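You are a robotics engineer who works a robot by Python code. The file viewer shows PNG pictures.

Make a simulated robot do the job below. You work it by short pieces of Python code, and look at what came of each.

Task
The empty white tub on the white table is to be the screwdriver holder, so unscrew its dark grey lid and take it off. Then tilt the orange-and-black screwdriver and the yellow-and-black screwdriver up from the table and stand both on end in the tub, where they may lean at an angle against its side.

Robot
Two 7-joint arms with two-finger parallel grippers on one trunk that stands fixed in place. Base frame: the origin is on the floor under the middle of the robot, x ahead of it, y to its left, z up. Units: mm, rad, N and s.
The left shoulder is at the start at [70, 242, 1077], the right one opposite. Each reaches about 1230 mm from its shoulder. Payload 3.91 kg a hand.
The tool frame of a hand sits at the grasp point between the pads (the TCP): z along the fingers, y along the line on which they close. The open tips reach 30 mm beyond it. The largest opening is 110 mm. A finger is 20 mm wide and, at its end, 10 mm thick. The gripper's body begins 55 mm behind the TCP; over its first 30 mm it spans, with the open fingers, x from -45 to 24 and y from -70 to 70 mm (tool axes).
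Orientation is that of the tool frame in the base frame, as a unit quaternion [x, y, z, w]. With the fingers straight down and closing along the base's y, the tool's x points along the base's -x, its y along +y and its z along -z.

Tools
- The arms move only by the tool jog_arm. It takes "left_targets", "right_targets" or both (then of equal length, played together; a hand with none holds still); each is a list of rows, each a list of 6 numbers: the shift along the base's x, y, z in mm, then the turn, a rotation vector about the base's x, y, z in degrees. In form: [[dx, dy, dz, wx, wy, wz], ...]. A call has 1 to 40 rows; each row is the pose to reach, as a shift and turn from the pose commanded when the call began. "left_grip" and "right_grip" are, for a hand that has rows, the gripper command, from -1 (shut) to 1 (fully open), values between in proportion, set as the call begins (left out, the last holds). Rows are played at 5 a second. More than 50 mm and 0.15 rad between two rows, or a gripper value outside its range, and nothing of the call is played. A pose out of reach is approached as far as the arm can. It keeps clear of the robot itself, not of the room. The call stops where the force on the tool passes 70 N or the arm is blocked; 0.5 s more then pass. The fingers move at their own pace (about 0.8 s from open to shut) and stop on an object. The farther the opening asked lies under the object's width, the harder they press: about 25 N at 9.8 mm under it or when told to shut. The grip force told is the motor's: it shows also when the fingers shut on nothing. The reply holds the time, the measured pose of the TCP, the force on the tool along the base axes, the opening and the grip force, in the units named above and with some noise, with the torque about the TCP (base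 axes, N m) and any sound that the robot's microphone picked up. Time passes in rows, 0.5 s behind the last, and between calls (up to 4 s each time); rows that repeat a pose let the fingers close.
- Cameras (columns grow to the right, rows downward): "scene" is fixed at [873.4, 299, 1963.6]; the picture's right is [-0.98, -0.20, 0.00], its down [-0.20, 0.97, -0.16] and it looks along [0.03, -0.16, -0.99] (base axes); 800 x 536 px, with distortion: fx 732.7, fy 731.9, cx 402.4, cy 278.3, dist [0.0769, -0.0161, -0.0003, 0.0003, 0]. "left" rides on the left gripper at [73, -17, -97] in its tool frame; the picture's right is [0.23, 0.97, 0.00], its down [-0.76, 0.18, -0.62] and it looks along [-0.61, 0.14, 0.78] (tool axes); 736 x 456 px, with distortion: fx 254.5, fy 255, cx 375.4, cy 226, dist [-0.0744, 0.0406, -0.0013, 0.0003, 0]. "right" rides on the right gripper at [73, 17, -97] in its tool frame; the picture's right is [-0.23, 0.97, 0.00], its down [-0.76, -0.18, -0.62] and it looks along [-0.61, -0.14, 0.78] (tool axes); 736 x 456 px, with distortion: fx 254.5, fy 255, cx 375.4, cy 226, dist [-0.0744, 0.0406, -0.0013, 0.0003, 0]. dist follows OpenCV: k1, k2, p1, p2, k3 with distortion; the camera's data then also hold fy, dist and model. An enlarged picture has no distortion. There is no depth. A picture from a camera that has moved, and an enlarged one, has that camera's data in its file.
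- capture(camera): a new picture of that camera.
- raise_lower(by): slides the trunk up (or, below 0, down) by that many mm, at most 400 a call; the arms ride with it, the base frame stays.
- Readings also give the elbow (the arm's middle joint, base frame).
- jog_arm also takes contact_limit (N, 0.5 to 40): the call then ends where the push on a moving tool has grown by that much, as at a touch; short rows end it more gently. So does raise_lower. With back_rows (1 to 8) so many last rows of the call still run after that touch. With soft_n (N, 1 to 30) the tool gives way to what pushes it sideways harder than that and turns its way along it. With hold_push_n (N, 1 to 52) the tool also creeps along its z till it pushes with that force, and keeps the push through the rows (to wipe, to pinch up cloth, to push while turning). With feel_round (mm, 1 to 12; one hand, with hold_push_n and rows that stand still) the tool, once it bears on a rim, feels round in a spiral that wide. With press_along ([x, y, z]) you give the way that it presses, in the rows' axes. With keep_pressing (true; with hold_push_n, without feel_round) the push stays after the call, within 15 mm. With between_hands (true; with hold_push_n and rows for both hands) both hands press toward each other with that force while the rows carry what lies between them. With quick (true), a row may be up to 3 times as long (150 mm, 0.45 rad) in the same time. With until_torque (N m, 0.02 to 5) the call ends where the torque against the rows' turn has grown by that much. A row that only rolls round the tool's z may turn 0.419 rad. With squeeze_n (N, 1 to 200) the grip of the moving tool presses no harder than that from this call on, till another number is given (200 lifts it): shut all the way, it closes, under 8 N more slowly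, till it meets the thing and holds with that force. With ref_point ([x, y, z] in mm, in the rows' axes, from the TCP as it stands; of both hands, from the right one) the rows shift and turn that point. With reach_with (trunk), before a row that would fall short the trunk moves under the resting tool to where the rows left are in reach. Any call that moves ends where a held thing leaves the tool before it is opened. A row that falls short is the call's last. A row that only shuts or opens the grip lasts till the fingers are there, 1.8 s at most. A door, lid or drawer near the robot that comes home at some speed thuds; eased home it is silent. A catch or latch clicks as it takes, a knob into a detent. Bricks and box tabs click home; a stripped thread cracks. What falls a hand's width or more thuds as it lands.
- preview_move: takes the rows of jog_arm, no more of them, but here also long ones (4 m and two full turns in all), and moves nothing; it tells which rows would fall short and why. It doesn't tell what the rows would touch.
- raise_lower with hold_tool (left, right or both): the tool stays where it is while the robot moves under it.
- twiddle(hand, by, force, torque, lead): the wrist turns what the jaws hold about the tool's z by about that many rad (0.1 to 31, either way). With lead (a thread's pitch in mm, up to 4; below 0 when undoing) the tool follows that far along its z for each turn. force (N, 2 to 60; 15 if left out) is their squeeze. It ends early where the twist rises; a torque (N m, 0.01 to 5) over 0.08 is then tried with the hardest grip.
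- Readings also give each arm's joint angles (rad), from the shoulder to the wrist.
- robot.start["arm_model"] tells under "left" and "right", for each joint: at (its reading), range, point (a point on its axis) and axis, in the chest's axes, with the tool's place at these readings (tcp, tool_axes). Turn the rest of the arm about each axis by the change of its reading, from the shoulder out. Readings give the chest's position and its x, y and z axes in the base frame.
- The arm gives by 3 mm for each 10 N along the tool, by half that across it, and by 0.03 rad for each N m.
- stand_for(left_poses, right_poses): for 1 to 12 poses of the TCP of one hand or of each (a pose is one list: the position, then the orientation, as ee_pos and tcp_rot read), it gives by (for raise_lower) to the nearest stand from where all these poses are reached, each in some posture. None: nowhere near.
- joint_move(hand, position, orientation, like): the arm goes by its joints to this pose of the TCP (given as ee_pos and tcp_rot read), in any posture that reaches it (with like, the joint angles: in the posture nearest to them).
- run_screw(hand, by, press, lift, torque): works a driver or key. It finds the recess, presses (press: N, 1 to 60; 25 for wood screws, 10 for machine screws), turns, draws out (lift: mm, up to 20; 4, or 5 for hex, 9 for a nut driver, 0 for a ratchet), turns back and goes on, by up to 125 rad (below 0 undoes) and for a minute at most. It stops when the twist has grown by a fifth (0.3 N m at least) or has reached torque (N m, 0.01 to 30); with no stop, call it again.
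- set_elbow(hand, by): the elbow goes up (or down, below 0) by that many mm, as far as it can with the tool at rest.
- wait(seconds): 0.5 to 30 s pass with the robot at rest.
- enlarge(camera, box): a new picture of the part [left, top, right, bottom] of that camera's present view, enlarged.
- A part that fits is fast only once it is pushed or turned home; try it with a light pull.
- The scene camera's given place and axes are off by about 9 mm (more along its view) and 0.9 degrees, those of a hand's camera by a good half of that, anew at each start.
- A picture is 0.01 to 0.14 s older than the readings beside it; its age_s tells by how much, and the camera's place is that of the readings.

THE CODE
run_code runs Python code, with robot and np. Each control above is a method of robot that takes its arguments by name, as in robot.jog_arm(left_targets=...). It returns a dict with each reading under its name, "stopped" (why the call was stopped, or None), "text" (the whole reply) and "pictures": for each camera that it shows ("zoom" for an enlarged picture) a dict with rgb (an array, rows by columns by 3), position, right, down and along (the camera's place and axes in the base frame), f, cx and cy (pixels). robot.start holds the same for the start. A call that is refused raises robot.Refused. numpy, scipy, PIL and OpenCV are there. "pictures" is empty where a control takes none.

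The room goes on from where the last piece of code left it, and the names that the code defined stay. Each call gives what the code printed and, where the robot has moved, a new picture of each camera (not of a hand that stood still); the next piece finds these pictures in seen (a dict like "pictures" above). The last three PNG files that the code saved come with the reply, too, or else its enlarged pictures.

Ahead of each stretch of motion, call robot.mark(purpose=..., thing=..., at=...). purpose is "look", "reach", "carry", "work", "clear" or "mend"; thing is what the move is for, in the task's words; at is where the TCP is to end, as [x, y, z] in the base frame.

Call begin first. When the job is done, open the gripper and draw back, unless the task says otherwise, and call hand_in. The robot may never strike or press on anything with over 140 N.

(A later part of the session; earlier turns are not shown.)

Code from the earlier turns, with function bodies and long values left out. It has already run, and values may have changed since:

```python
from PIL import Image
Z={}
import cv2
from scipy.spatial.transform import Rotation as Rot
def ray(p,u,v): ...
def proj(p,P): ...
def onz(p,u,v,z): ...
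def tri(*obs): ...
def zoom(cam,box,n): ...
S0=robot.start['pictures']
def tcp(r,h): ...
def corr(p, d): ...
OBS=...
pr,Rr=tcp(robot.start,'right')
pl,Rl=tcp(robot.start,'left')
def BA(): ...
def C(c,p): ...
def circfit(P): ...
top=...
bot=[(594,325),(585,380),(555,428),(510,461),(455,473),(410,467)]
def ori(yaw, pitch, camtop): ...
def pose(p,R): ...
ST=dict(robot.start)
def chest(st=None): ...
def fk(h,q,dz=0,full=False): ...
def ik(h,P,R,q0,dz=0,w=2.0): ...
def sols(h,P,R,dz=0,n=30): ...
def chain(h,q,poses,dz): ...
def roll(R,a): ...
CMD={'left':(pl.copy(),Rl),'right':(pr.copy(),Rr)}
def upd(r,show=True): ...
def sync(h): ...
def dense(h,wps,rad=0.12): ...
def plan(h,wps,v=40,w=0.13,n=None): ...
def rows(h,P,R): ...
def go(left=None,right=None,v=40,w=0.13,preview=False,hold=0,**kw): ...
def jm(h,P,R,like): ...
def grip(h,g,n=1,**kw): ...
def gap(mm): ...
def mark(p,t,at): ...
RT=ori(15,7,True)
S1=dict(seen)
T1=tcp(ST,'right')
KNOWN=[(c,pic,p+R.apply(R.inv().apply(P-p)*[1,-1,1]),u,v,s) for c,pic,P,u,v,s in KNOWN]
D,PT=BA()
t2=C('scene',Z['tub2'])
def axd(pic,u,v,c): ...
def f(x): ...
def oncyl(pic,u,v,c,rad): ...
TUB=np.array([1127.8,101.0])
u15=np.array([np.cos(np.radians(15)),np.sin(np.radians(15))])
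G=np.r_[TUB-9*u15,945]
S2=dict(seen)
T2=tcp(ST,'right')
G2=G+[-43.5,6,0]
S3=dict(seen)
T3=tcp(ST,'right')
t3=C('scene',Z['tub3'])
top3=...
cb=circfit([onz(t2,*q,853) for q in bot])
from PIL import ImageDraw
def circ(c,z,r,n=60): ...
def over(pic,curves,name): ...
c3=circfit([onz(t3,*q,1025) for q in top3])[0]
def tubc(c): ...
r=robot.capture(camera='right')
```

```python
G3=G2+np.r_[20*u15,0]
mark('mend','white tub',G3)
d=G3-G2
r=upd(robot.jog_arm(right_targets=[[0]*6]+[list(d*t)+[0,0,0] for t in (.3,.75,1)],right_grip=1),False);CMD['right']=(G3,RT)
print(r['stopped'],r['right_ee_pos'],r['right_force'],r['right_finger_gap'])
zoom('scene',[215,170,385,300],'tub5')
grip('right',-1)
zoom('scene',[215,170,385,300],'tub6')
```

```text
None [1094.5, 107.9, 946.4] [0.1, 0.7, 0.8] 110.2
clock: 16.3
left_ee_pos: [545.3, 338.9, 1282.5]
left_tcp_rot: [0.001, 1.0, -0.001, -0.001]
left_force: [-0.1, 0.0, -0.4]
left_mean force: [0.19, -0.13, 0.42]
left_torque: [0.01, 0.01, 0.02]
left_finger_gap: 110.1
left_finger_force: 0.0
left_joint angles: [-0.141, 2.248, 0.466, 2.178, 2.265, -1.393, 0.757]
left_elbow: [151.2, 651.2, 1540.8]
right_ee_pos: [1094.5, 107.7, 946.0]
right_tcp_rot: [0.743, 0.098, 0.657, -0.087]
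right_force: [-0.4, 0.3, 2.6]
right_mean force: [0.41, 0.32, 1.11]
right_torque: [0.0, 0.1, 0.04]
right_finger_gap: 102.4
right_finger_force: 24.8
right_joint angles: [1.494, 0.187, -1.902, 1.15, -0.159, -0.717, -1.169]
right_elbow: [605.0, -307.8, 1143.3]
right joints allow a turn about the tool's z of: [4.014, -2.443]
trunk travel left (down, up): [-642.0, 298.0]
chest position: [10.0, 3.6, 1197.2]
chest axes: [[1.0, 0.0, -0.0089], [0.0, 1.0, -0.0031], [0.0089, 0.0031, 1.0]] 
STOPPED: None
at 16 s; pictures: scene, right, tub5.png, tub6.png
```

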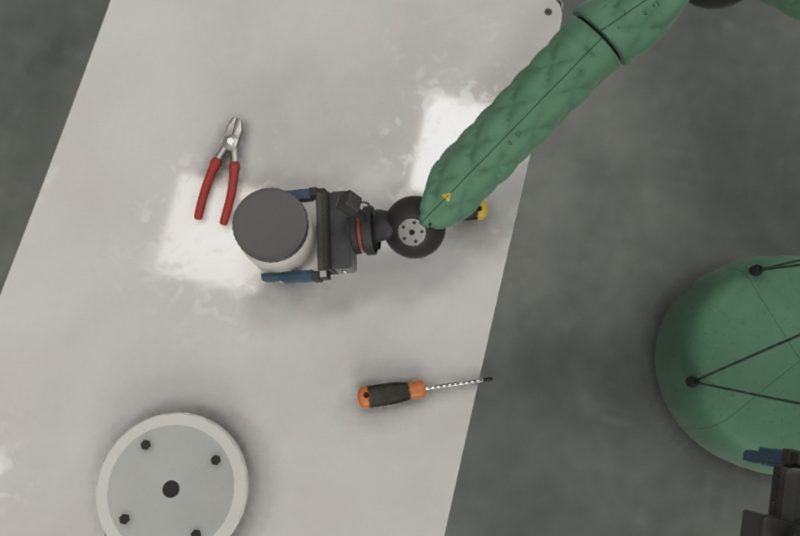

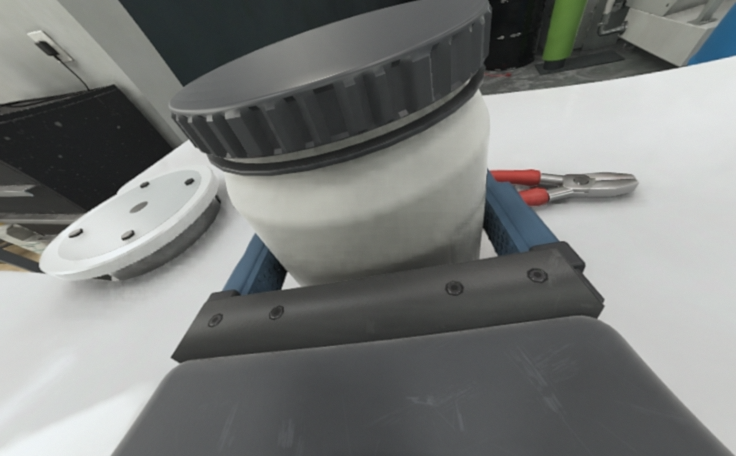

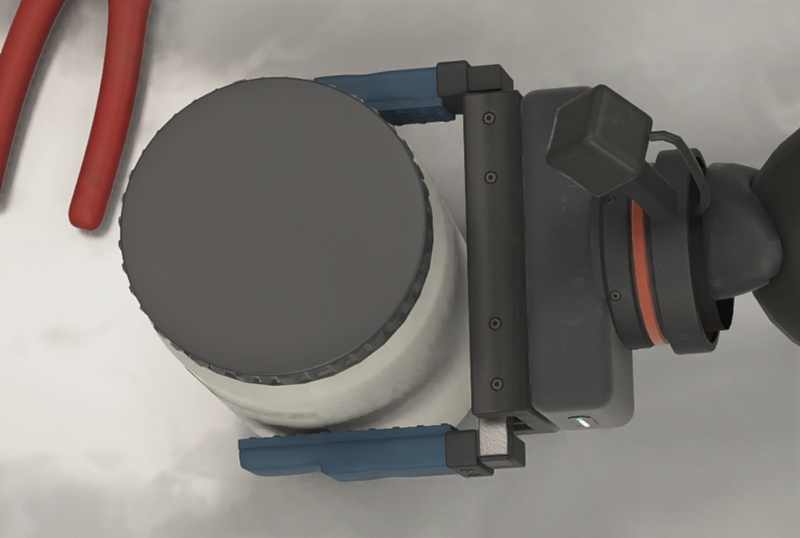

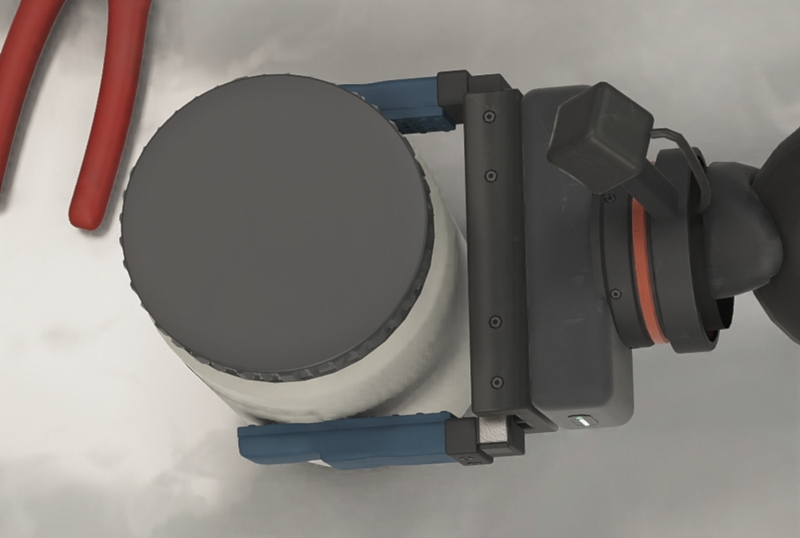

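```python
G4=G3+[-15,0,0]
mark('carry','white tub',G4)
go(right=[(G3+[-7,0,1.5],RT),(G4,RT)],v=6)
zoom('scene',[215,170,385,300],'tub7')
def lidfit(pic,c0,z=1025):
    # outer silhouette of the lid's far half and inner top edge: radial edge search on the dark/bright boundary
    g=cv2.cvtColor(pic['rgb'],cv2.COLOR_RGB2GRAY).astype(np.float32);pts=[]
    for a in np.radians(np.arange(-120,55,4)):
        rr=np.arange(42,58,.1);P=np.c_[c0[0]+rr*np.cos(a),c0[1]+rr*np.sin(a),np.full(len(rr),z)]
        uv=proj(pic,P).astype(np.float32);v=cv2.remap(g,uv[None,:,0],uv[None,:,1],cv2.INTER_LINEAR)[0]
        k=np.argmax(v>125)
        if k>0: pts.append(P[k])
    return circfit(pts)
print(lidfit(t2,[1127,101]),lidfit(C('scene',Z['tub6']),[1099,110]),lidfit(C('scene',Z['tub7']),[1084,109]))
```

```text
clock: 17.7
left_ee_pos: [545.5, 339.0, 1282.4]
left_tcp_rot: [0.001, 1.0, -0.001, -0.001]
left_force: [0.1, -0.1, 0.2]
left_torque: [-0.01, 0.04, 0.03]
left_finger_gap: 110.1
left_finger_force: 0.0
left_joint angles: [-0.141, 2.248, 0.466, 2.178, 2.265, -1.393, 0.757]
left_elbow: [150.6, 654.8, 1538.7]
right_ee_pos: [1080.7, 110.4, 945.5]
right_tcp_rot: [0.743, 0.098, 0.657, -0.087]
right_force: [-0.2, 0.9, -0.5]
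right_torque: [0.0, 0.02, 0.01]
right_finger_gap: 102.4
right_finger_force: 24.5
right_joint angles: [1.496, 0.206, -1.901, 1.206, -0.159, -0.754, -1.178]
right_elbow: [607.7, -317.6, 1145.9]
right joints allow a turn about the tool's z of: [4.014, -2.443]
trunk travel left (down, up): [-642.0, 298.0]
chest position: [10.3, 3.6, 1197.2]
chest axes: [[1.0, 0.0, -0.0091], [0.0, 1.0, -0.0031], [0.0091, 0.0031, 1.0]] 
STOPPED: None
right off goal [0.8 0.6 0.5] [0.02 0.03 0.05]
(array([1127.7,  100.4]), np.float64(49.0), np.float64(1.16)) (array([1097. ,  109.7]), np.float64(51.3), np.float64(1.09)) (array([1081.9,  110.7]), np.float64(51.3), np.float64(1.05))
at 18 s; pictures: scene, right, tub7.png
```

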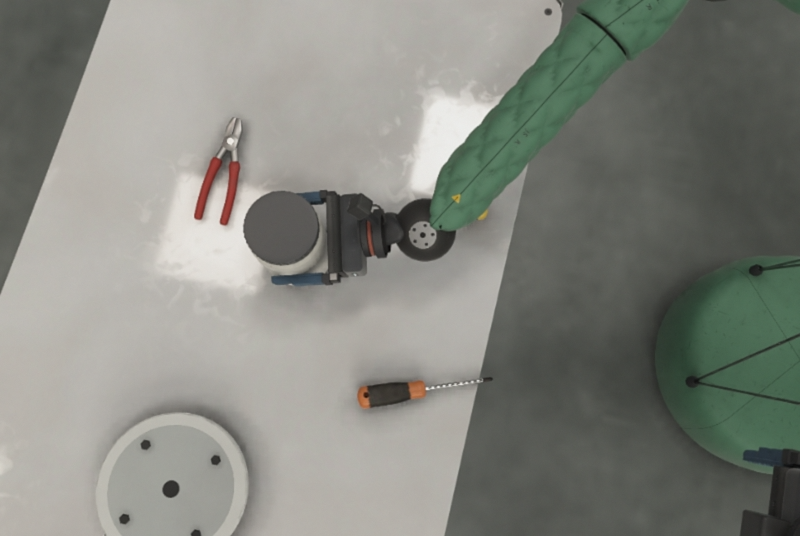

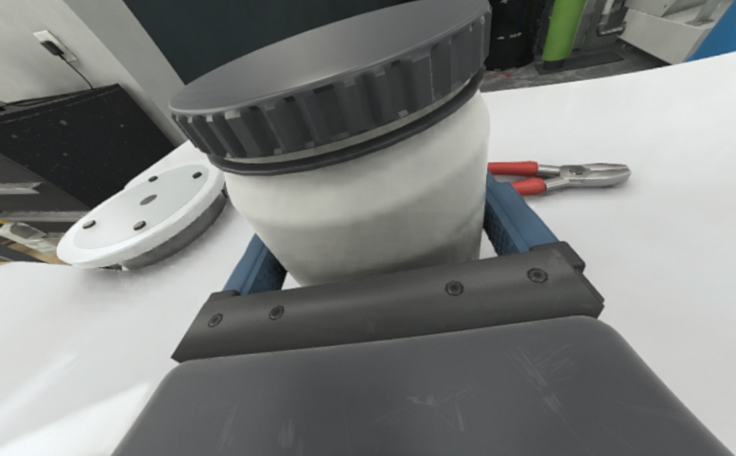

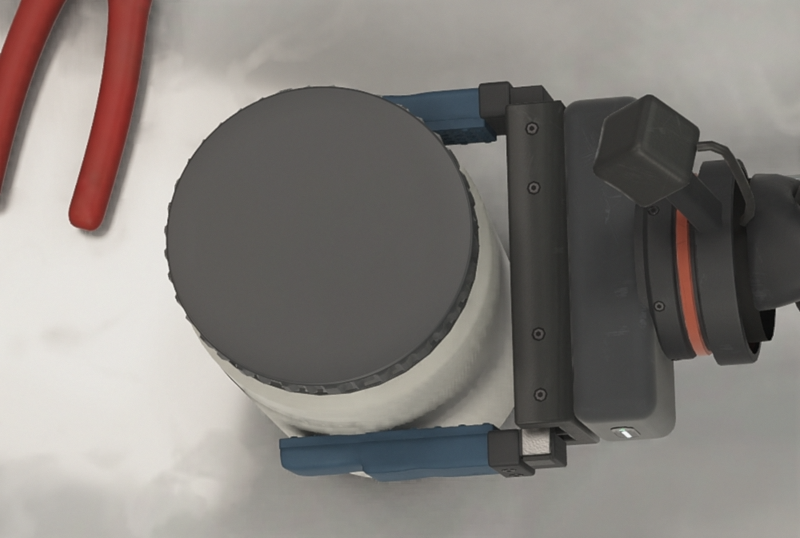

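```python
S4=dict(seen);T4=tcp(ST,'right')
t7=C('scene',Z['tub7'])
top7=[(320,87),(250,105),(194,157),(168,235),(185,312),(240,366),(315,385),(390,366),(448,312),(472,235),(453,160),(395,105)]
print(circfit([onz(t7,*q,1025) for q in top7]))
RL=ori(-75,90,False)
HOV=np.array([1055,120,1150.])
qh,e=ik('left',HOV,RL,np.array([1.9,0.2,-2.1,0.8,2.1,-1.5,-0.9]),0);print(qh,e)
mark('reach','dark grey lid',HOV)
jm('left',HOV,RL,qh)
```

```text
(array([1084. ,  110.4]), np.float64(48.9), np.float64(0.18))
[ 1.885  0.171 -2.093  0.711  2.12  -1.521 -0.866] 0.0021193926367533878
clock: 27.0
left_ee_pos: [1056.0, 120.5, 1147.7]
left_tcp_rot: [0.611, 0.792, 0.0, 0.001]
left_force: [0.7, -0.4, -0.1]
left_torque: [0.02, -0.01, 0.03]
left_finger_gap: 110.1
left_finger_force: 0.0
left_joint angles: [1.873, 0.225, -1.962, 0.787, 1.997, -1.548, -0.812]
left_elbow: [584.0, 329.2, 1343.0]
right_ee_pos: [1081.1, 110.0, 945.3]
right_tcp_rot: [0.743, 0.098, 0.657, -0.087]
right_force: [0.1, 0.7, 0.6]
right_torque: [0.0, 0.04, -0.01]
right_finger_gap: 102.4
right_finger_force: 24.6
right_joint angles: [1.503, 0.208, -1.901, 1.218, -0.154, -0.764, -1.185]
right_elbow: [603.7, -320.3, 1148.3]
trunk travel left (down, up): [-642.0, 298.0]
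chest position: [16.2, 1.1, 1195.2]
chest axes: [[0.9999, -0.0001, -0.013], [0.0001, 1.0, -0.0007], [0.013, 0.0007, 0.9999]] 
STOPPED: None
at 27 s; pictures: scene, left
```

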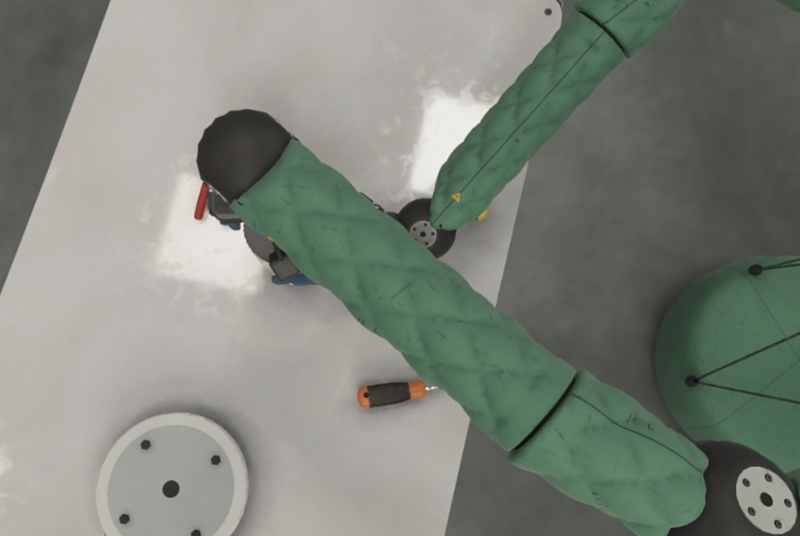

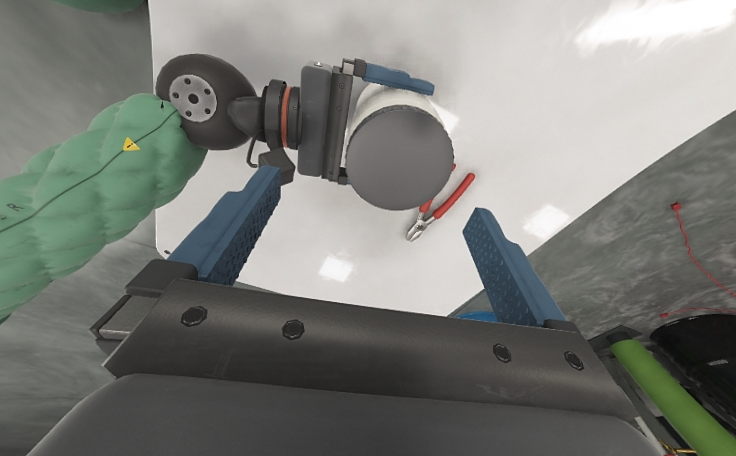

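```python
S5=dict(seen)
zoom('left',[270,50,570,250],'l6')
TUB=np.array([1084.6,111.0])
over(C('left',Z['l6']),[circ(TUB,1025,49.2),[PT['piv']]],'o1')
LG=np.r_[TUB,1045.5]
go(left=[(LG+[0,0,35],RL),(LG,RL)],v=25,preview=True)
r=robot.capture(camera='right');over(C('right',r['pictures']['right']),[circ(TUB,1025,49.2),circ(TUB,1014,50),circ(TUB,1009.5,49.3)],'o2')
```

```text
7 rows; every row is in reach
at 27 s; pictures: scene, l6.png, o1.png, o2.png
```

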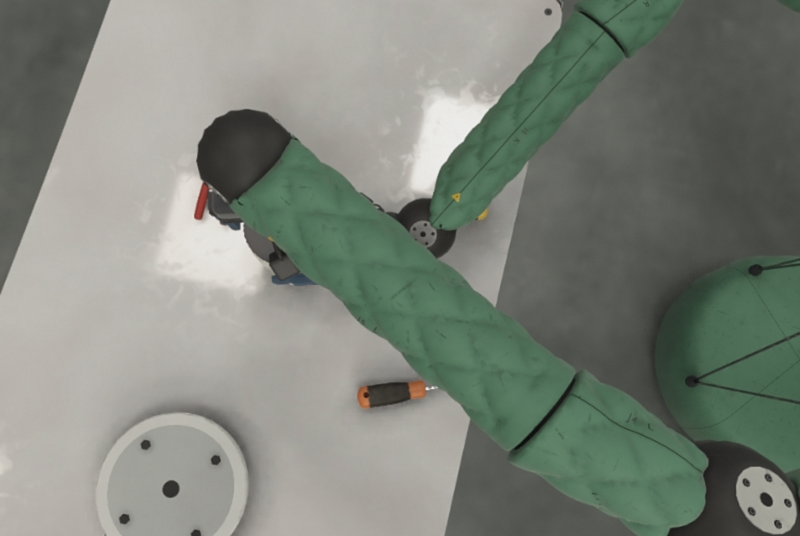

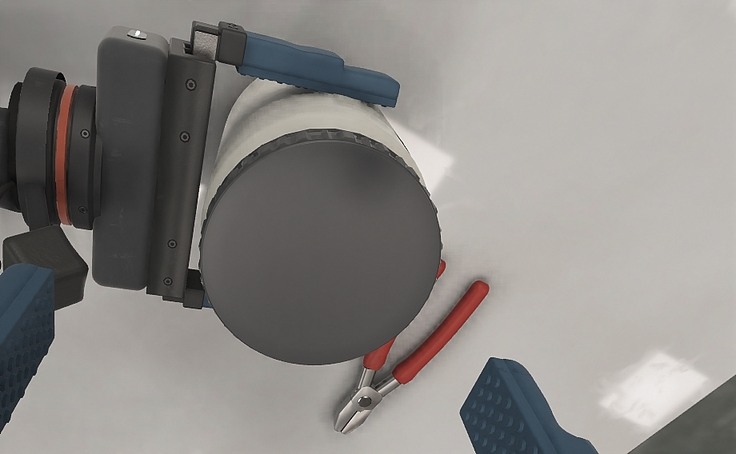

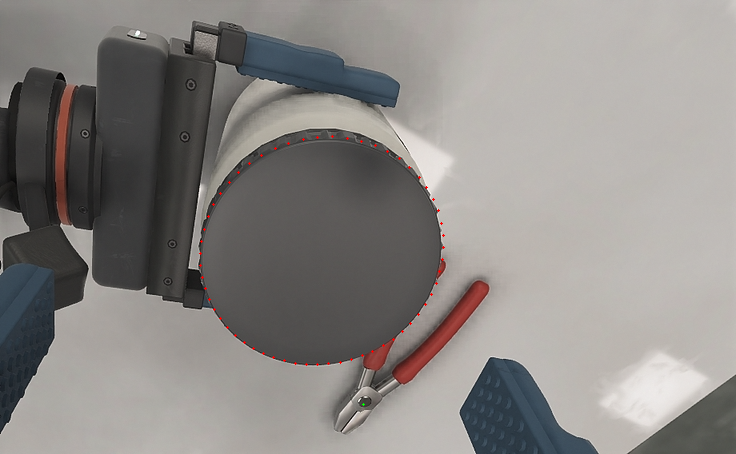

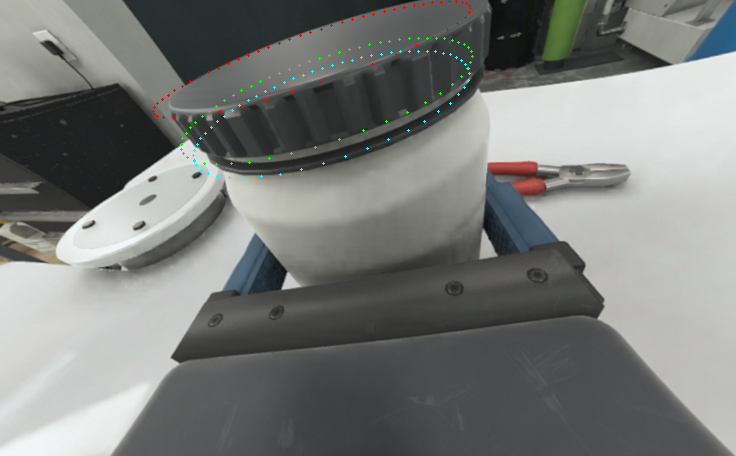

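```python
for S,T in ((S0,(pr,Rr)),(S1,T1),(S2,T2),(S3,T3),(S4,T4)):
    print(T[1].inv().apply(S['right']['position']-T[0]).round(1),T[1].inv().apply(S['right']['along']))
TUB=np.array([1084.1,110.4]);LG=np.r_[TUB,1045.5]
mark('reach','dark grey lid',LG)
go(left=[(LG+[0,0,45],RL),(LG+[0,0,17],RL)],v=25)
go(left=[(LG,RL)],v=6,contact_limit=5)
zoom('right',[140,0,540,250],'r7')
```

```text
[ 72.5  13.9 -98.1] [-0.609 -0.141  0.78 ]
[ 71.6  18.1 -97.4] [-0.607 -0.14   0.782]
[ 72.4  18.5 -97.8] [-0.608 -0.143  0.781]
[ 74.2  18.4 -97.4] [-0.606 -0.141  0.783]
[  72.4   18.6 -100. ] [-0.606 -0.141  0.782]
clock: 28.7
left_ee_pos: [1083.9, 110.5, 1061.0]
left_tcp_rot: [0.607, 0.794, -0.002, -0.002]
left_force: [-0.6, 0.0, -0.4]
left_torque: [-0.05, 0.02, 0.01]
left_finger_gap: 110.1
left_finger_force: 0.1
left_joint angles: [1.768, 0.152, -1.995, 0.646, 2.0, -1.491, -0.869]
left_elbow: [600.3, 292.1, 1287.0]
right_ee_pos: [1080.8, 109.0, 944.7]
right_tcp_rot: [0.743, 0.099, 0.656, -0.087]
right_force: [-0.6, 0.6, 0.3]
right_torque: [0.03, 0.01, -0.02]
right_finger_gap: 102.4
right_finger_force: 25.0
right_joint angles: [1.504, 0.208, -1.901, 1.22, -0.152, -0.764, -1.187]
right_elbow: [603.7, -320.3, 1148.3]
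left joints allow a turn about the tool's z of: [2.094, -4.014]
trunk travel left (down, up): [-642.0, 298.0]
chest position: [16.0, 0.4, 1195.0]
chest axes: [[0.9999, -0.0001, -0.0134], [0.0001, 1.0, -0.0003], [0.0134, 0.0003, 0.9999]] 
STOPPED: None
left off goal [-0.2  0.1 -1.5] [-0.04  0.32  0.21]
clock: 30.0
left_ee_pos: [1085.5, 111.4, 1044.0]
left_tcp_rot: [0.607, 0.794, -0.002, -0.002]
left_force: [0.1, 0.4, 0.2]
left_torque: [-0.02, 0.0, 0.0]
left_finger_gap: 110.1
left_finger_force: 0.1
left_joint angles: [1.751, 0.152, -1.99, 0.646, 1.986, -1.478, -0.867]
left_elbow: [602.8, 290.8, 1282.2]
right_ee_pos: [1080.7, 109.3, 944.7]
right_tcp_rot: [0.743, 0.099, 0.656, -0.087]
right_force: [-0.4, -0.3, 0.1]
right_torque: [0.05, -0.02, 0.02]
right_finger_gap: 102.4
right_finger_force: 24.9
right_joint angles: [1.504, 0.208, -1.901, 1.22, -0.152, -0.764, -1.187]
right_elbow: [603.7, -320.3, 1148.3]
left joints allow a turn about the tool's z of: [2.094, -4.014]
trunk travel left (down, up): [-642.0, 298.0]
chest position: [15.9, 0.7, 1195.0]
chest axes: [[0.9999, 0.0, -0.0133], [0.0, 1.0, -0.0005], [0.0133, 0.0005, 0.9999]] 
STOPPED: None
left off goal [ 1.4  1.  -1.5] [-0.04  0.32  0.21]
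at 30 s; pictures: scene, left, r7.png
```

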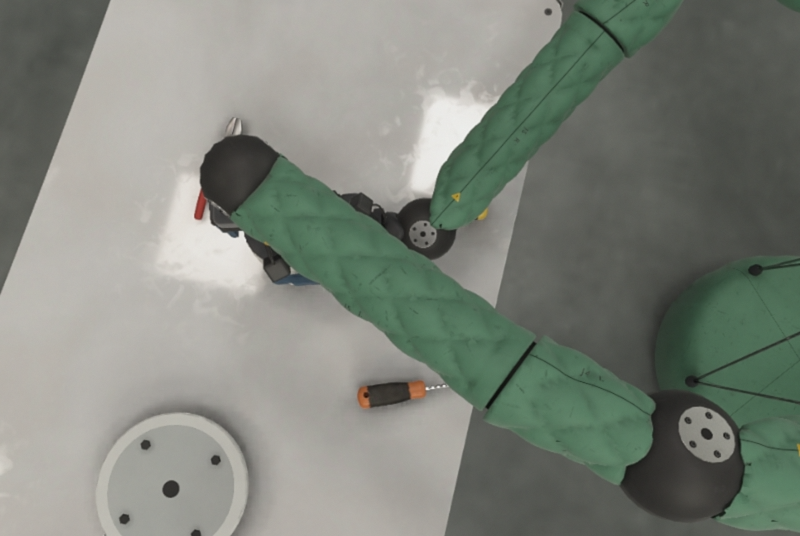

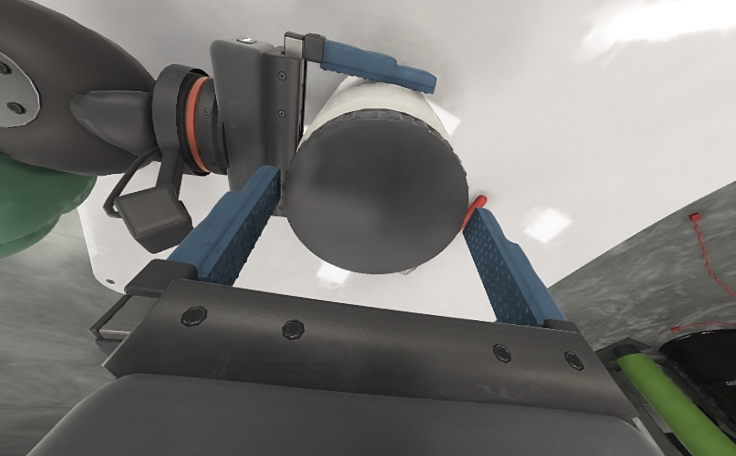

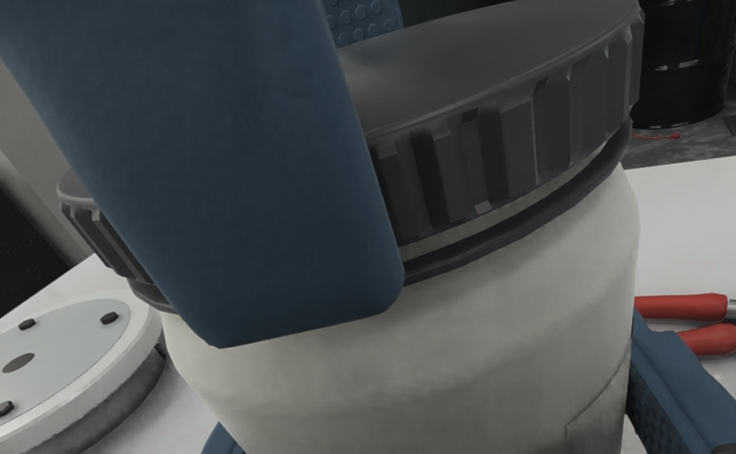

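```python
MOUNT={'left':np.array([73,-17,-97.]),'right':np.array([73,17,-97.])}
def fix(pic,h,T): pic['position']=T[0]+T[1].apply(MOUNT[h]);return pic
for n in ('r1','r2','r3','rf'): fix(Z[n],'right',(pr,Rr))
for n in ('l1','l2','l3','l4','l5','lf'): fix(Z[n],'left',(pl,Rl))
for n in ('rt','rfl','rlid','rpl','ror'): fix(Z[n],'right',T1)
fix(Z['l6'],'left',(np.array([1056.0,120.5,1147.7]),Rot.from_quat([0.611,0.792,0,0.001])))
fix(Z['r7'],'right',tcp(ST,'right'));fix(S4['right'],'right',T4)
OBS['piv'].append(('left',Z['l6'],365,402))
KNOWN[0]=KNOWN[0][:3]+(181,106,4)
D,PT=BA()
zoom('left',[230,90,530,290],'l7');fix(Z['l7'],'left',tcp(ST,'left'))
t7=C('scene',Z['tub7']);print(circfit([onz(t7,*q,1025) for q in top7]))
p,R=tcp(ST,'left')
tips=[p+R.apply([x,y,30]) for x in np.linspace(-9,9,7) for y in (-55,55,-62)]
TB=np.array([1084.1,109.5])
over(C('left',Z['l7']),[circ(TB,1025,49.0),tips],'o1');over(C('right',Z['r7']),[circ(TB,1025,49.0),circ(TB,1014,50),circ(TB,1009.5,49.3),tips],'o2')
```

```text
[-0.074 -0.988]
[0.691 1.305]
known [0.25  0.198]
known [0.085 0.306]
known [ 0.811 -0.973]
[[ 1.915 -0.921 -6.491  0.121 -0.511 -0.589]
 [-1.606  0.531 -9.355  0.555 -0.037  0.023]
 [-0.863 -6.164  1.109  0.196 -0.711  0.242]] [ 9.298 29.224] cost 17.18852536435066
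otip [754.6 237.5 855.3] [0.8 0.9 1.5]
ohole [933.6 301.6 881.1] [0.8 0.8 1. ]
yhole [826.7  -9.8 881.3] [0.8 0.7 1.7]
screw [ 781.4 -364.   850.5] [1.  1.8 2.9]
b1 [1120.6  434.3  897. ] [1.1 1.1 1.1]
b2 [1222.5  434.2  896.9] [1.3 1.2 1.2]
b3 [1223.   536.3  897.1] [1.4 1.4 1.3]
b4 [1121.   536.5  897. ] [1.2 1.3 1.2]
bc [1171.6  485.8  894.1] [1.3 1.3 1.3]
f1 [ 900.7 -198.1  140.9] [ 3.2  2.9 10.4]
f2 [900.5 678.9 144.8] [2.9 5.5 9.3]
piv [1229.2  -38.6  865. ] [1.3 0.7 1.2]
(array([1083.8,  110.6]), np.float64(48.9), np.float64(0.18))
at 30 s; pictures: l7.png, o1.png, o2.png
```

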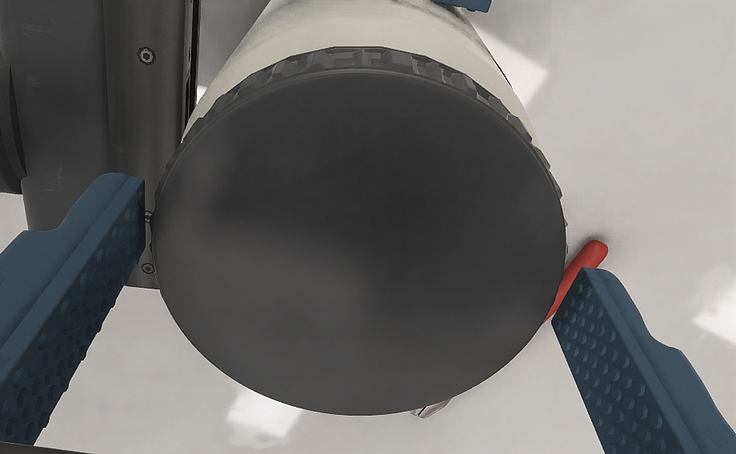

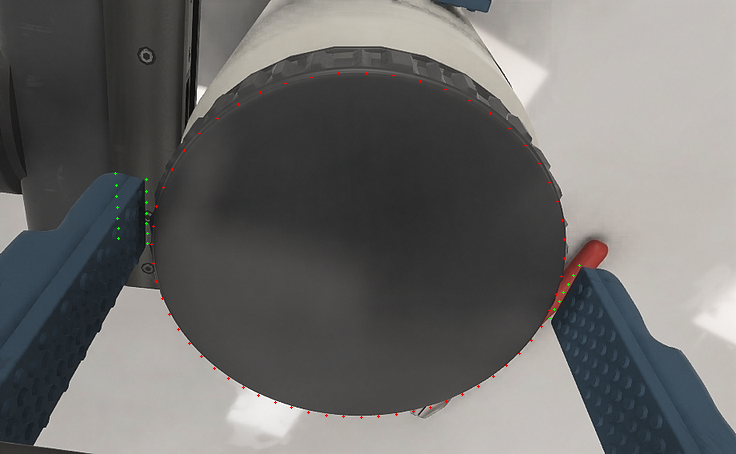

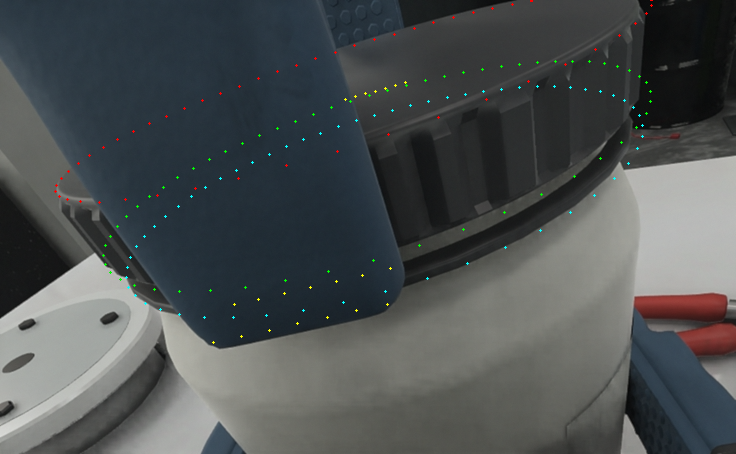

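```python
LG2=LG+[-1.3,-1.8,0]
mark('work','dark grey lid',LG2)
r=upd(robot.jog_arm(left_targets=[[-1.3,-1.8,0,0,0,0]]*2,left_grip=-1));CMD['left']=(LG2,RL)
r=upd(robot.twiddle(hand='left',by=-12,force=25,torque=2.5,lead=-3))
```

```text
clock: 31.0
left_ee_pos: [1084.3, 109.1, 1043.2]
left_tcp_rot: [0.608, 0.794, -0.002, -0.003]
left_force: [-1.2, 1.3, 2.2]
left_torque: [0.09, 0.02, 0.01]
left_finger_gap: 96.8
left_finger_force: 25.1
left_joint angles: [1.749, 0.15, -1.986, 0.646, 1.984, -1.48, -0.867]
left_elbow: [605.7, 291.2, 1278.2]
right_ee_pos: [1081.3, 108.8, 944.8]
right_tcp_rot: [0.743, 0.097, 0.656, -0.089]
right_force: [0.9, -1.4, -0.1]
right_torque: [0.11, 0.02, 0.0]
right_finger_gap: 102.4
right_finger_force: 25.2
right_joint angles: [1.503, 0.208, -1.899, 1.218, -0.152, -0.763, -1.183]
right_elbow: [605.0, -318.7, 1145.0]
left joints allow a turn about the tool's z of: [2.094, -4.014]
trunk travel left (down, up): [-642.0, 298.0]
chest position: [15.6, 0.5, 1195.0]
chest axes: [[0.9999, 0.0001, -0.0131], [-0.0001, 1.0, -0.0003], [0.0131, 0.0003, 0.9999]] 
STOPPED: None
clock: 45.3
left_ee_pos: [1082.6, 110.7, 1055.4]
left_tcp_rot: [0.923, -0.384, 0.001, -0.002]
left_force: [0.4, -0.1, 0.0]
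left_torque: [0.03, 0.01, 0.0]
left_finger_gap: 96.8
left_finger_force: 24.8
left_joint angles: [1.583, 0.187, -1.407, 0.674, 1.436, -1.67, 2.834]
left_elbow: [609.4, 306.0, 1207.6]
right_ee_pos: [1080.8, 109.4, 944.6]
right_tcp_rot: [0.743, 0.099, 0.657, -0.088]
right_force: [0.1, 0.5, 1.6]
right_torque: [0.03, 0.0, 0.01]
right_finger_gap: 102.4
right_finger_force: 24.8
right_joint angles: [1.503, 0.208, -1.899, 1.22, -0.152, -0.764, -1.187]
right_elbow: [605.0, -318.7, 1145.0]
trunk travel left (down, up): [-640.0, 300.0]
chest position: [15.7, 0.7, 1195.0]
chest axes: [[0.9999, 0.0, -0.0131], [0.0, 1.0, -0.0005], [0.0131, 0.0005, 0.9999]]
fingers rolled: -6.807
strokes: 3
stopped: it has come off its thread and is still held 
STOPPED: it has come off its thread and is still held
at 45 s; pictures: scene, left
```

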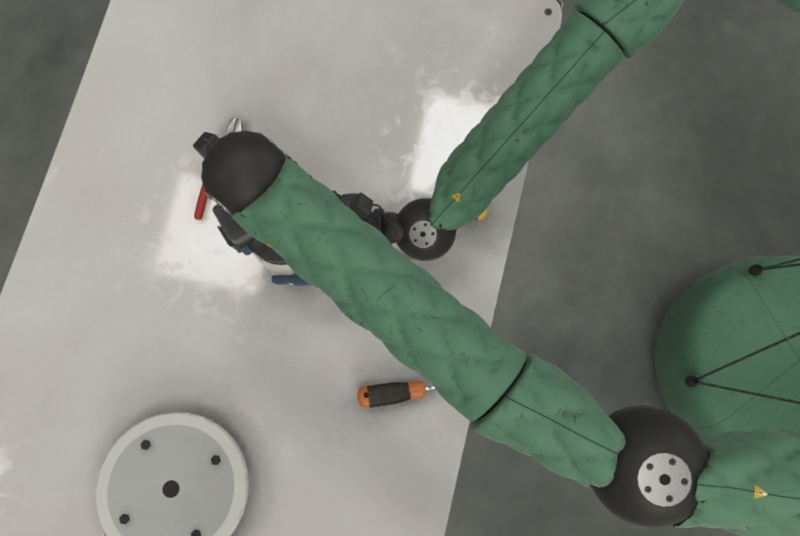

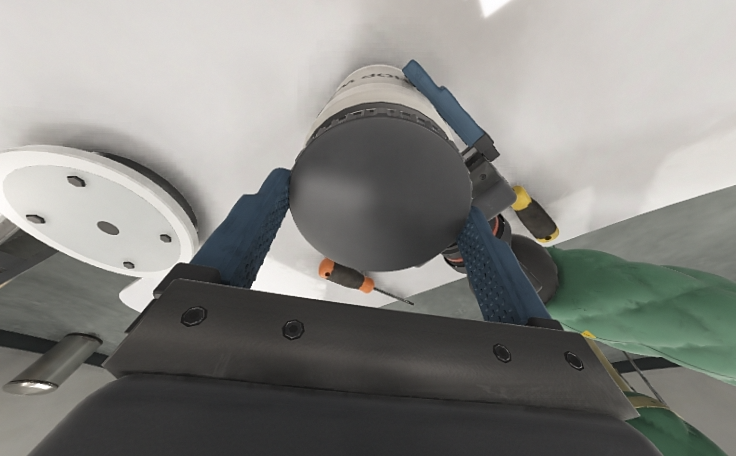

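```python
S6=dict(seen);T6=tcp(ST,'left')
zoom('right',[140,0,540,250],'r8');fix(Z['r8'],'right',tcp(ST,'right'))
zoom('left',[305,245,425,320],'l8');fix(Z['l8'],'left',T6)
sync('left')
LP=np.array([1060,290,890.])
WP=[([1080,112,1085],ori(133,90,False)),([1064,225,1075],ori(85,90,False)),([1060,288,990],ori(42,90,False)),(LP,ori(25,90,False))]
go(left=WP,v=36,preview=True)
```

```text
18 rows; every row is in reach
at 45 s; pictures: scene, r8.png, l8.png
```

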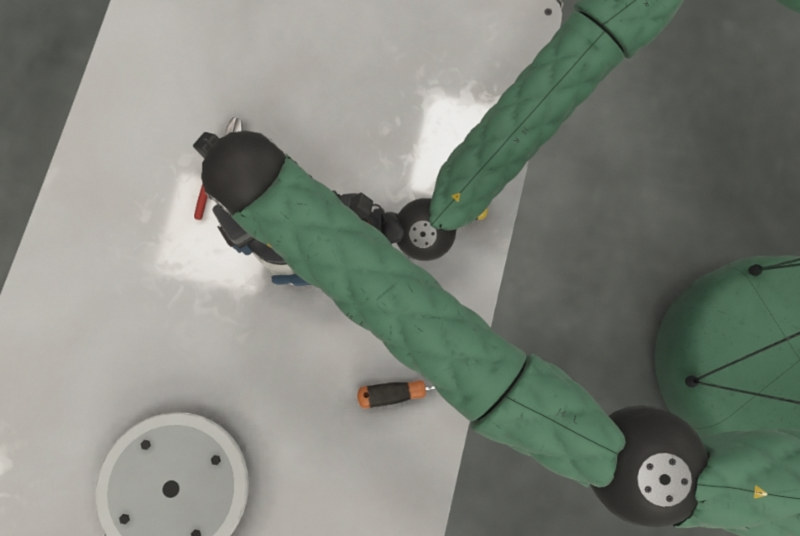

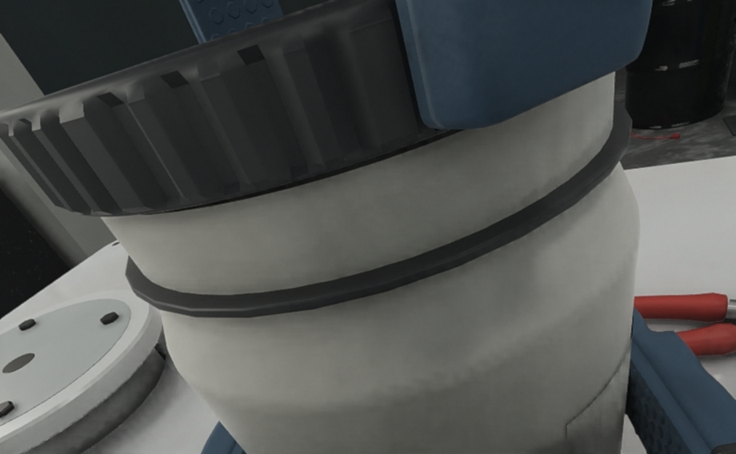

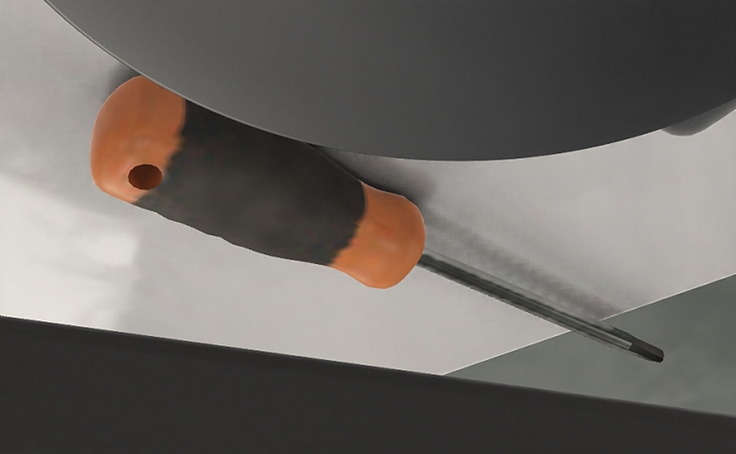

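```python
mark('carry','dark grey lid',[1060,290,878])
r=go(left=WP,v=36)
if not r['stopped']:
    r=go(left=[([1060,290,872],ori(25,90,False))],v=2.2,contact_limit=3)
```

```text
clock: 49.4
left_ee_pos: [1060.6, 290.1, 890.6]
left_tcp_rot: [-0.218, 0.976, -0.003, -0.002]
left_force: [-0.8, -0.4, 1.0]
left_torque: [-0.01, -0.01, 0.0]
left_finger_gap: 96.8
left_finger_force: 24.4
left_joint angles: [1.426, 0.44, -1.459, 0.824, 1.442, -1.508, 0.82]
left_elbow: [568.3, 441.7, 1126.3]
right_ee_pos: [1079.8, 109.6, 945.3]
right_tcp_rot: [0.743, 0.098, 0.657, -0.087]
right_force: [0.5, 0.7, 0.8]
right_torque: [0.02, 0.02, 0.01]
right_finger_gap: 102.4
right_finger_force: 24.7
right_joint angles: [1.504, 0.209, -1.897, 1.22, -0.152, -0.764, -1.187]
right_elbow: [602.8, -320.6, 1144.2]
left joints allow a turn about the tool's z of: [3.665, -2.269]
trunk travel left (down, up): [-640.0, 300.0]
chest position: [15.4, 1.9, 1192.8]
chest axes: [[0.9999, 0.0001, -0.0129], [-0.0001, 1.0, -0.0017], [0.0129, 0.0017, 0.9999]] 
STOPPED: None
left off goal [0.6 0.1 0.6] [-0.39  0.15  0.18]
clock: 51.3
left_ee_pos: [1060.6, 290.2, 882.3]
left_tcp_rot: [-0.219, 0.976, -0.003, -0.002]
left_force: [0.5, 0.6, 0.8]
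left_torque: [-0.03, -0.05, 0.03]
left_finger_gap: 96.8
left_finger_force: 24.4
left_joint angles: [1.417, 0.438, -1.456, 0.819, 1.436, -1.501, 0.817]
left_elbow: [571.2, 435.9, 1121.3]
right_ee_pos: [1079.3, 109.4, 945.3]
right_tcp_rot: [0.743, 0.098, 0.657, -0.087]
right_force: [-0.5, 1.4, 0.8]
right_torque: [0.06, 0.03, 0.01]
right_finger_gap: 102.4
right_finger_force: 24.6
right_joint angles: [1.504, 0.211, -1.897, 1.222, -0.152, -0.764, -1.187]
right_elbow: [602.8, -320.6, 1144.2]
left joints allow a turn about the tool's z of: [3.665, -2.269]
trunk travel left (down, up): [-639.0, 301.0]
chest position: [15.2, 1.9, 1192.7]
chest axes: [[0.9999, 0.0, -0.0128], [-0.0001, 1.0, -0.0018], [0.0128, 0.0018, 0.9999]]
stopped in row 7 (left hand): the force on the tool changed by as much as was asked; the commanded pose now lies on the row's line, as far along as the tool got 
STOPPED: stopped in row 7 (left hand): the force on the tool changed by as much as was asked; the commanded pose now lies on the row's line, as far along as the tool got
left off goal [ 0.6  0.2 10.3] [-0.39  0.15  0.29]
at 51 s; pictures: scene, left
```

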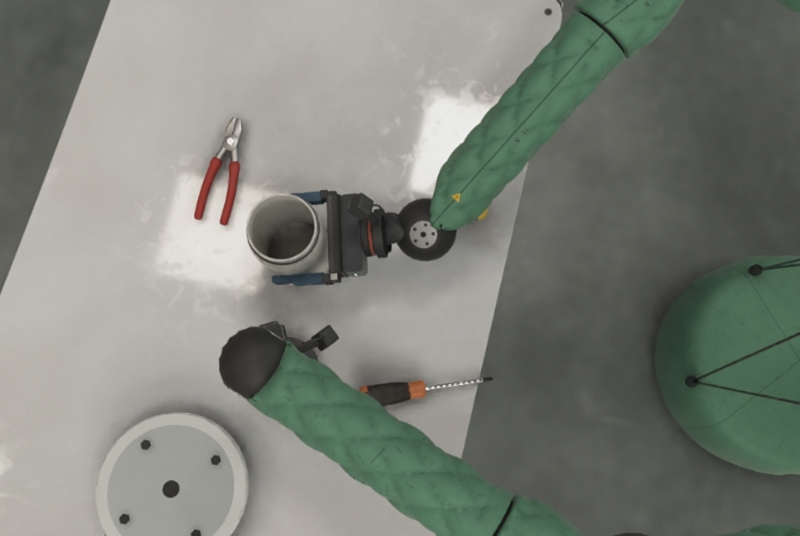

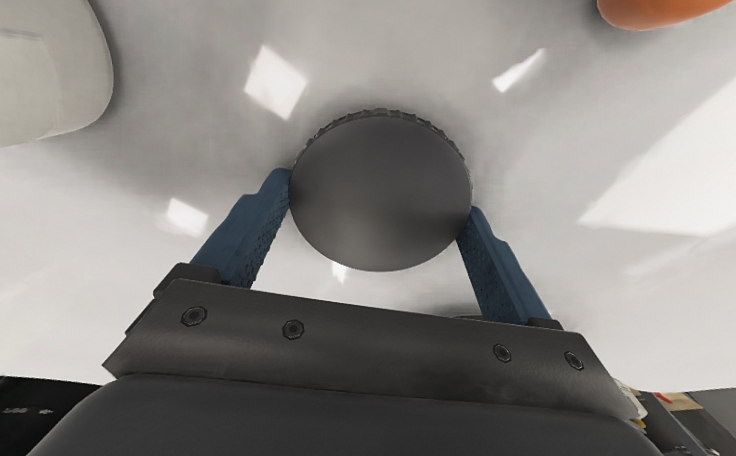

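```python
T7=tcp(ST,'left')
OBS['ohole'].append(('left',Z['l8'],145,177));OBS['otip'].append(('left',Z['l8'],663,357))
D,PT=BA()
zoom('scene',[230,175,360,290],'tub8')
zoom('left',[250,80,510,280],'l9');fix(Z['l9'],'left',T7)
zoom('right',[0,130,260,400],'r9');fix(Z['r9'],'right',tcp(ST,'right'));
```

```text
[-0.021 -0.96 ]
[0.751 1.36 ]
known [0.143 0.217]
known [-0.064  0.345]
known [ 0.634 -0.92 ]
[[ 1.512 -0.406 -6.134  0.155 -0.481 -0.607]
 [-1.635  0.469 -9.609  0.54  -0.045  0.008]
 [-0.852 -6.241  1.244  0.193 -0.737  0.249]] [ 9.312 29.29 ] cost 17.51595949160435
otip [754.5 237.2 855.4] [0.7 0.6 1.1]
ohole [933.3 301.3 881.5] [0.6 0.6 0.9]
yhole [826.6  -9.9 881.4] [0.8 0.7 1.6]
screw [ 781.4 -364.3  850.6] [1.  1.7 2.7]
b1 [1120.2  434.   897.3] [0.9 1.  1.1]
b2 [1222.1  433.9  897.2] [1.1 1.1 1.2]
b3 [1222.4  535.9  897.3] [1.2 1.3 1.2]
b4 [1120.6  536.   897.2] [1.  1.1 1.2]
bc [1171.1  485.4  894.4] [1.  1.2 1.2]
f1 [ 900.7 -198.5  141.1] [ 3.1  2.8 10.1]
f2 [900.4 678.1 145.5] [2.8 5.2 9. ]
piv [1228.8  -38.5  865.3] [1.2 0.7 1.2]
at 51 s; pictures: tub8.png, l9.png, r9.png
```

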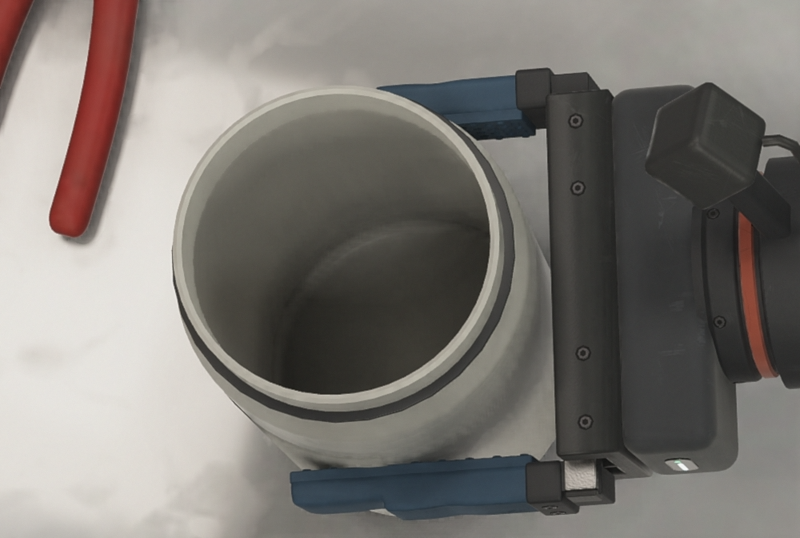

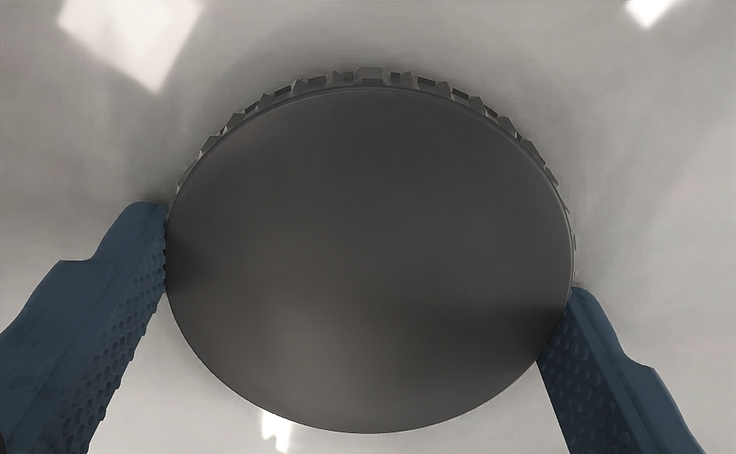

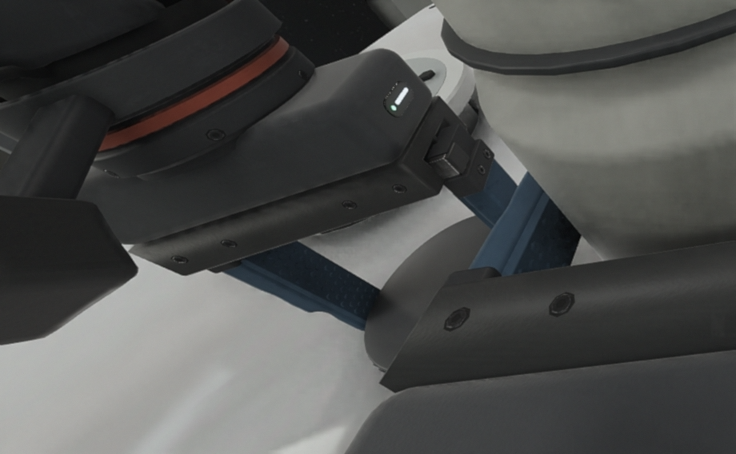

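```python
ZT=852
t8=C('scene',Z['tub8'])
print('outer',circfit([onz(t8,*q,1024) for q in [(335,86),(260,105),(200,160),(173,245),(195,322),(255,381),(335,402),(415,381),(478,322),(499,245),(478,165),(415,106)]]))
print('inner',circfit([onz(t8,*q,1024) for q in [(335,95),(181,245),(335,394),(490,245),(445,350),(226,350)]]))
y=C('scene',Z['sd1']);o=C('scene',Z['sd2'])
SD={}
for n,pic,tip,butt in (('o',o,(719,216),(82,306)),('y',y,(87,299),(701,263))):
    T=onz(pic,*tip,856);B=onz(pic,*butt,868);SD[n]=(T,B);a=(T-B)/np.linalg.norm(T-B);s=np.cross([0,0,1],a)
    print(n,T.round(1),B.round(1),np.linalg.norm(T-B).round(1),np.degrees(np.arctan2(a[1],a[0])).round(1))
    ss,tt=np.meshgrid(np.arange(-5,115,.125),np.arange(-25,25,.125))
    P=B+ss.reshape(-1,1)*a+tt.reshape(-1,1)*s;uv=proj(pic,P).reshape(*ss.shape,2).astype(np.float32)
    im=cv2.remap(pic['rgb'],uv[...,0],uv[...,1],cv2.INTER_LINEAR)
    im[200,::4]=255;im[200-128,::4]=[0,255,0];im[200+128,::4]=[0,255,0];im[::4,40::80]=255
    Image.fromarray(im).save('h'+n+'.png')
zoom('left',[0,0,200,160],'l10');fix(Z['l10'],'left',T7)
print(proj(C('left',fix(S6['left'],'left',T6)),list(SD['y'])))
```

```text
outer (array([1082.8,  110.4]), np.float64(46.0), np.float64(0.41))
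inner (array([1082.7,  110.6]), np.float64(43.7), np.float64(0.32))
o [753.7 237.5 856. ] [945.5 308.2 868. ] 204.8 -159.8
y [1020.3   38.6  856. ] [812.7 -16.1 868. ] 215.1 14.8
[[462.297 131.878]
 [549.931 236.695]]
at 51 s; pictures: ho.png, hy.png, l10.png
```

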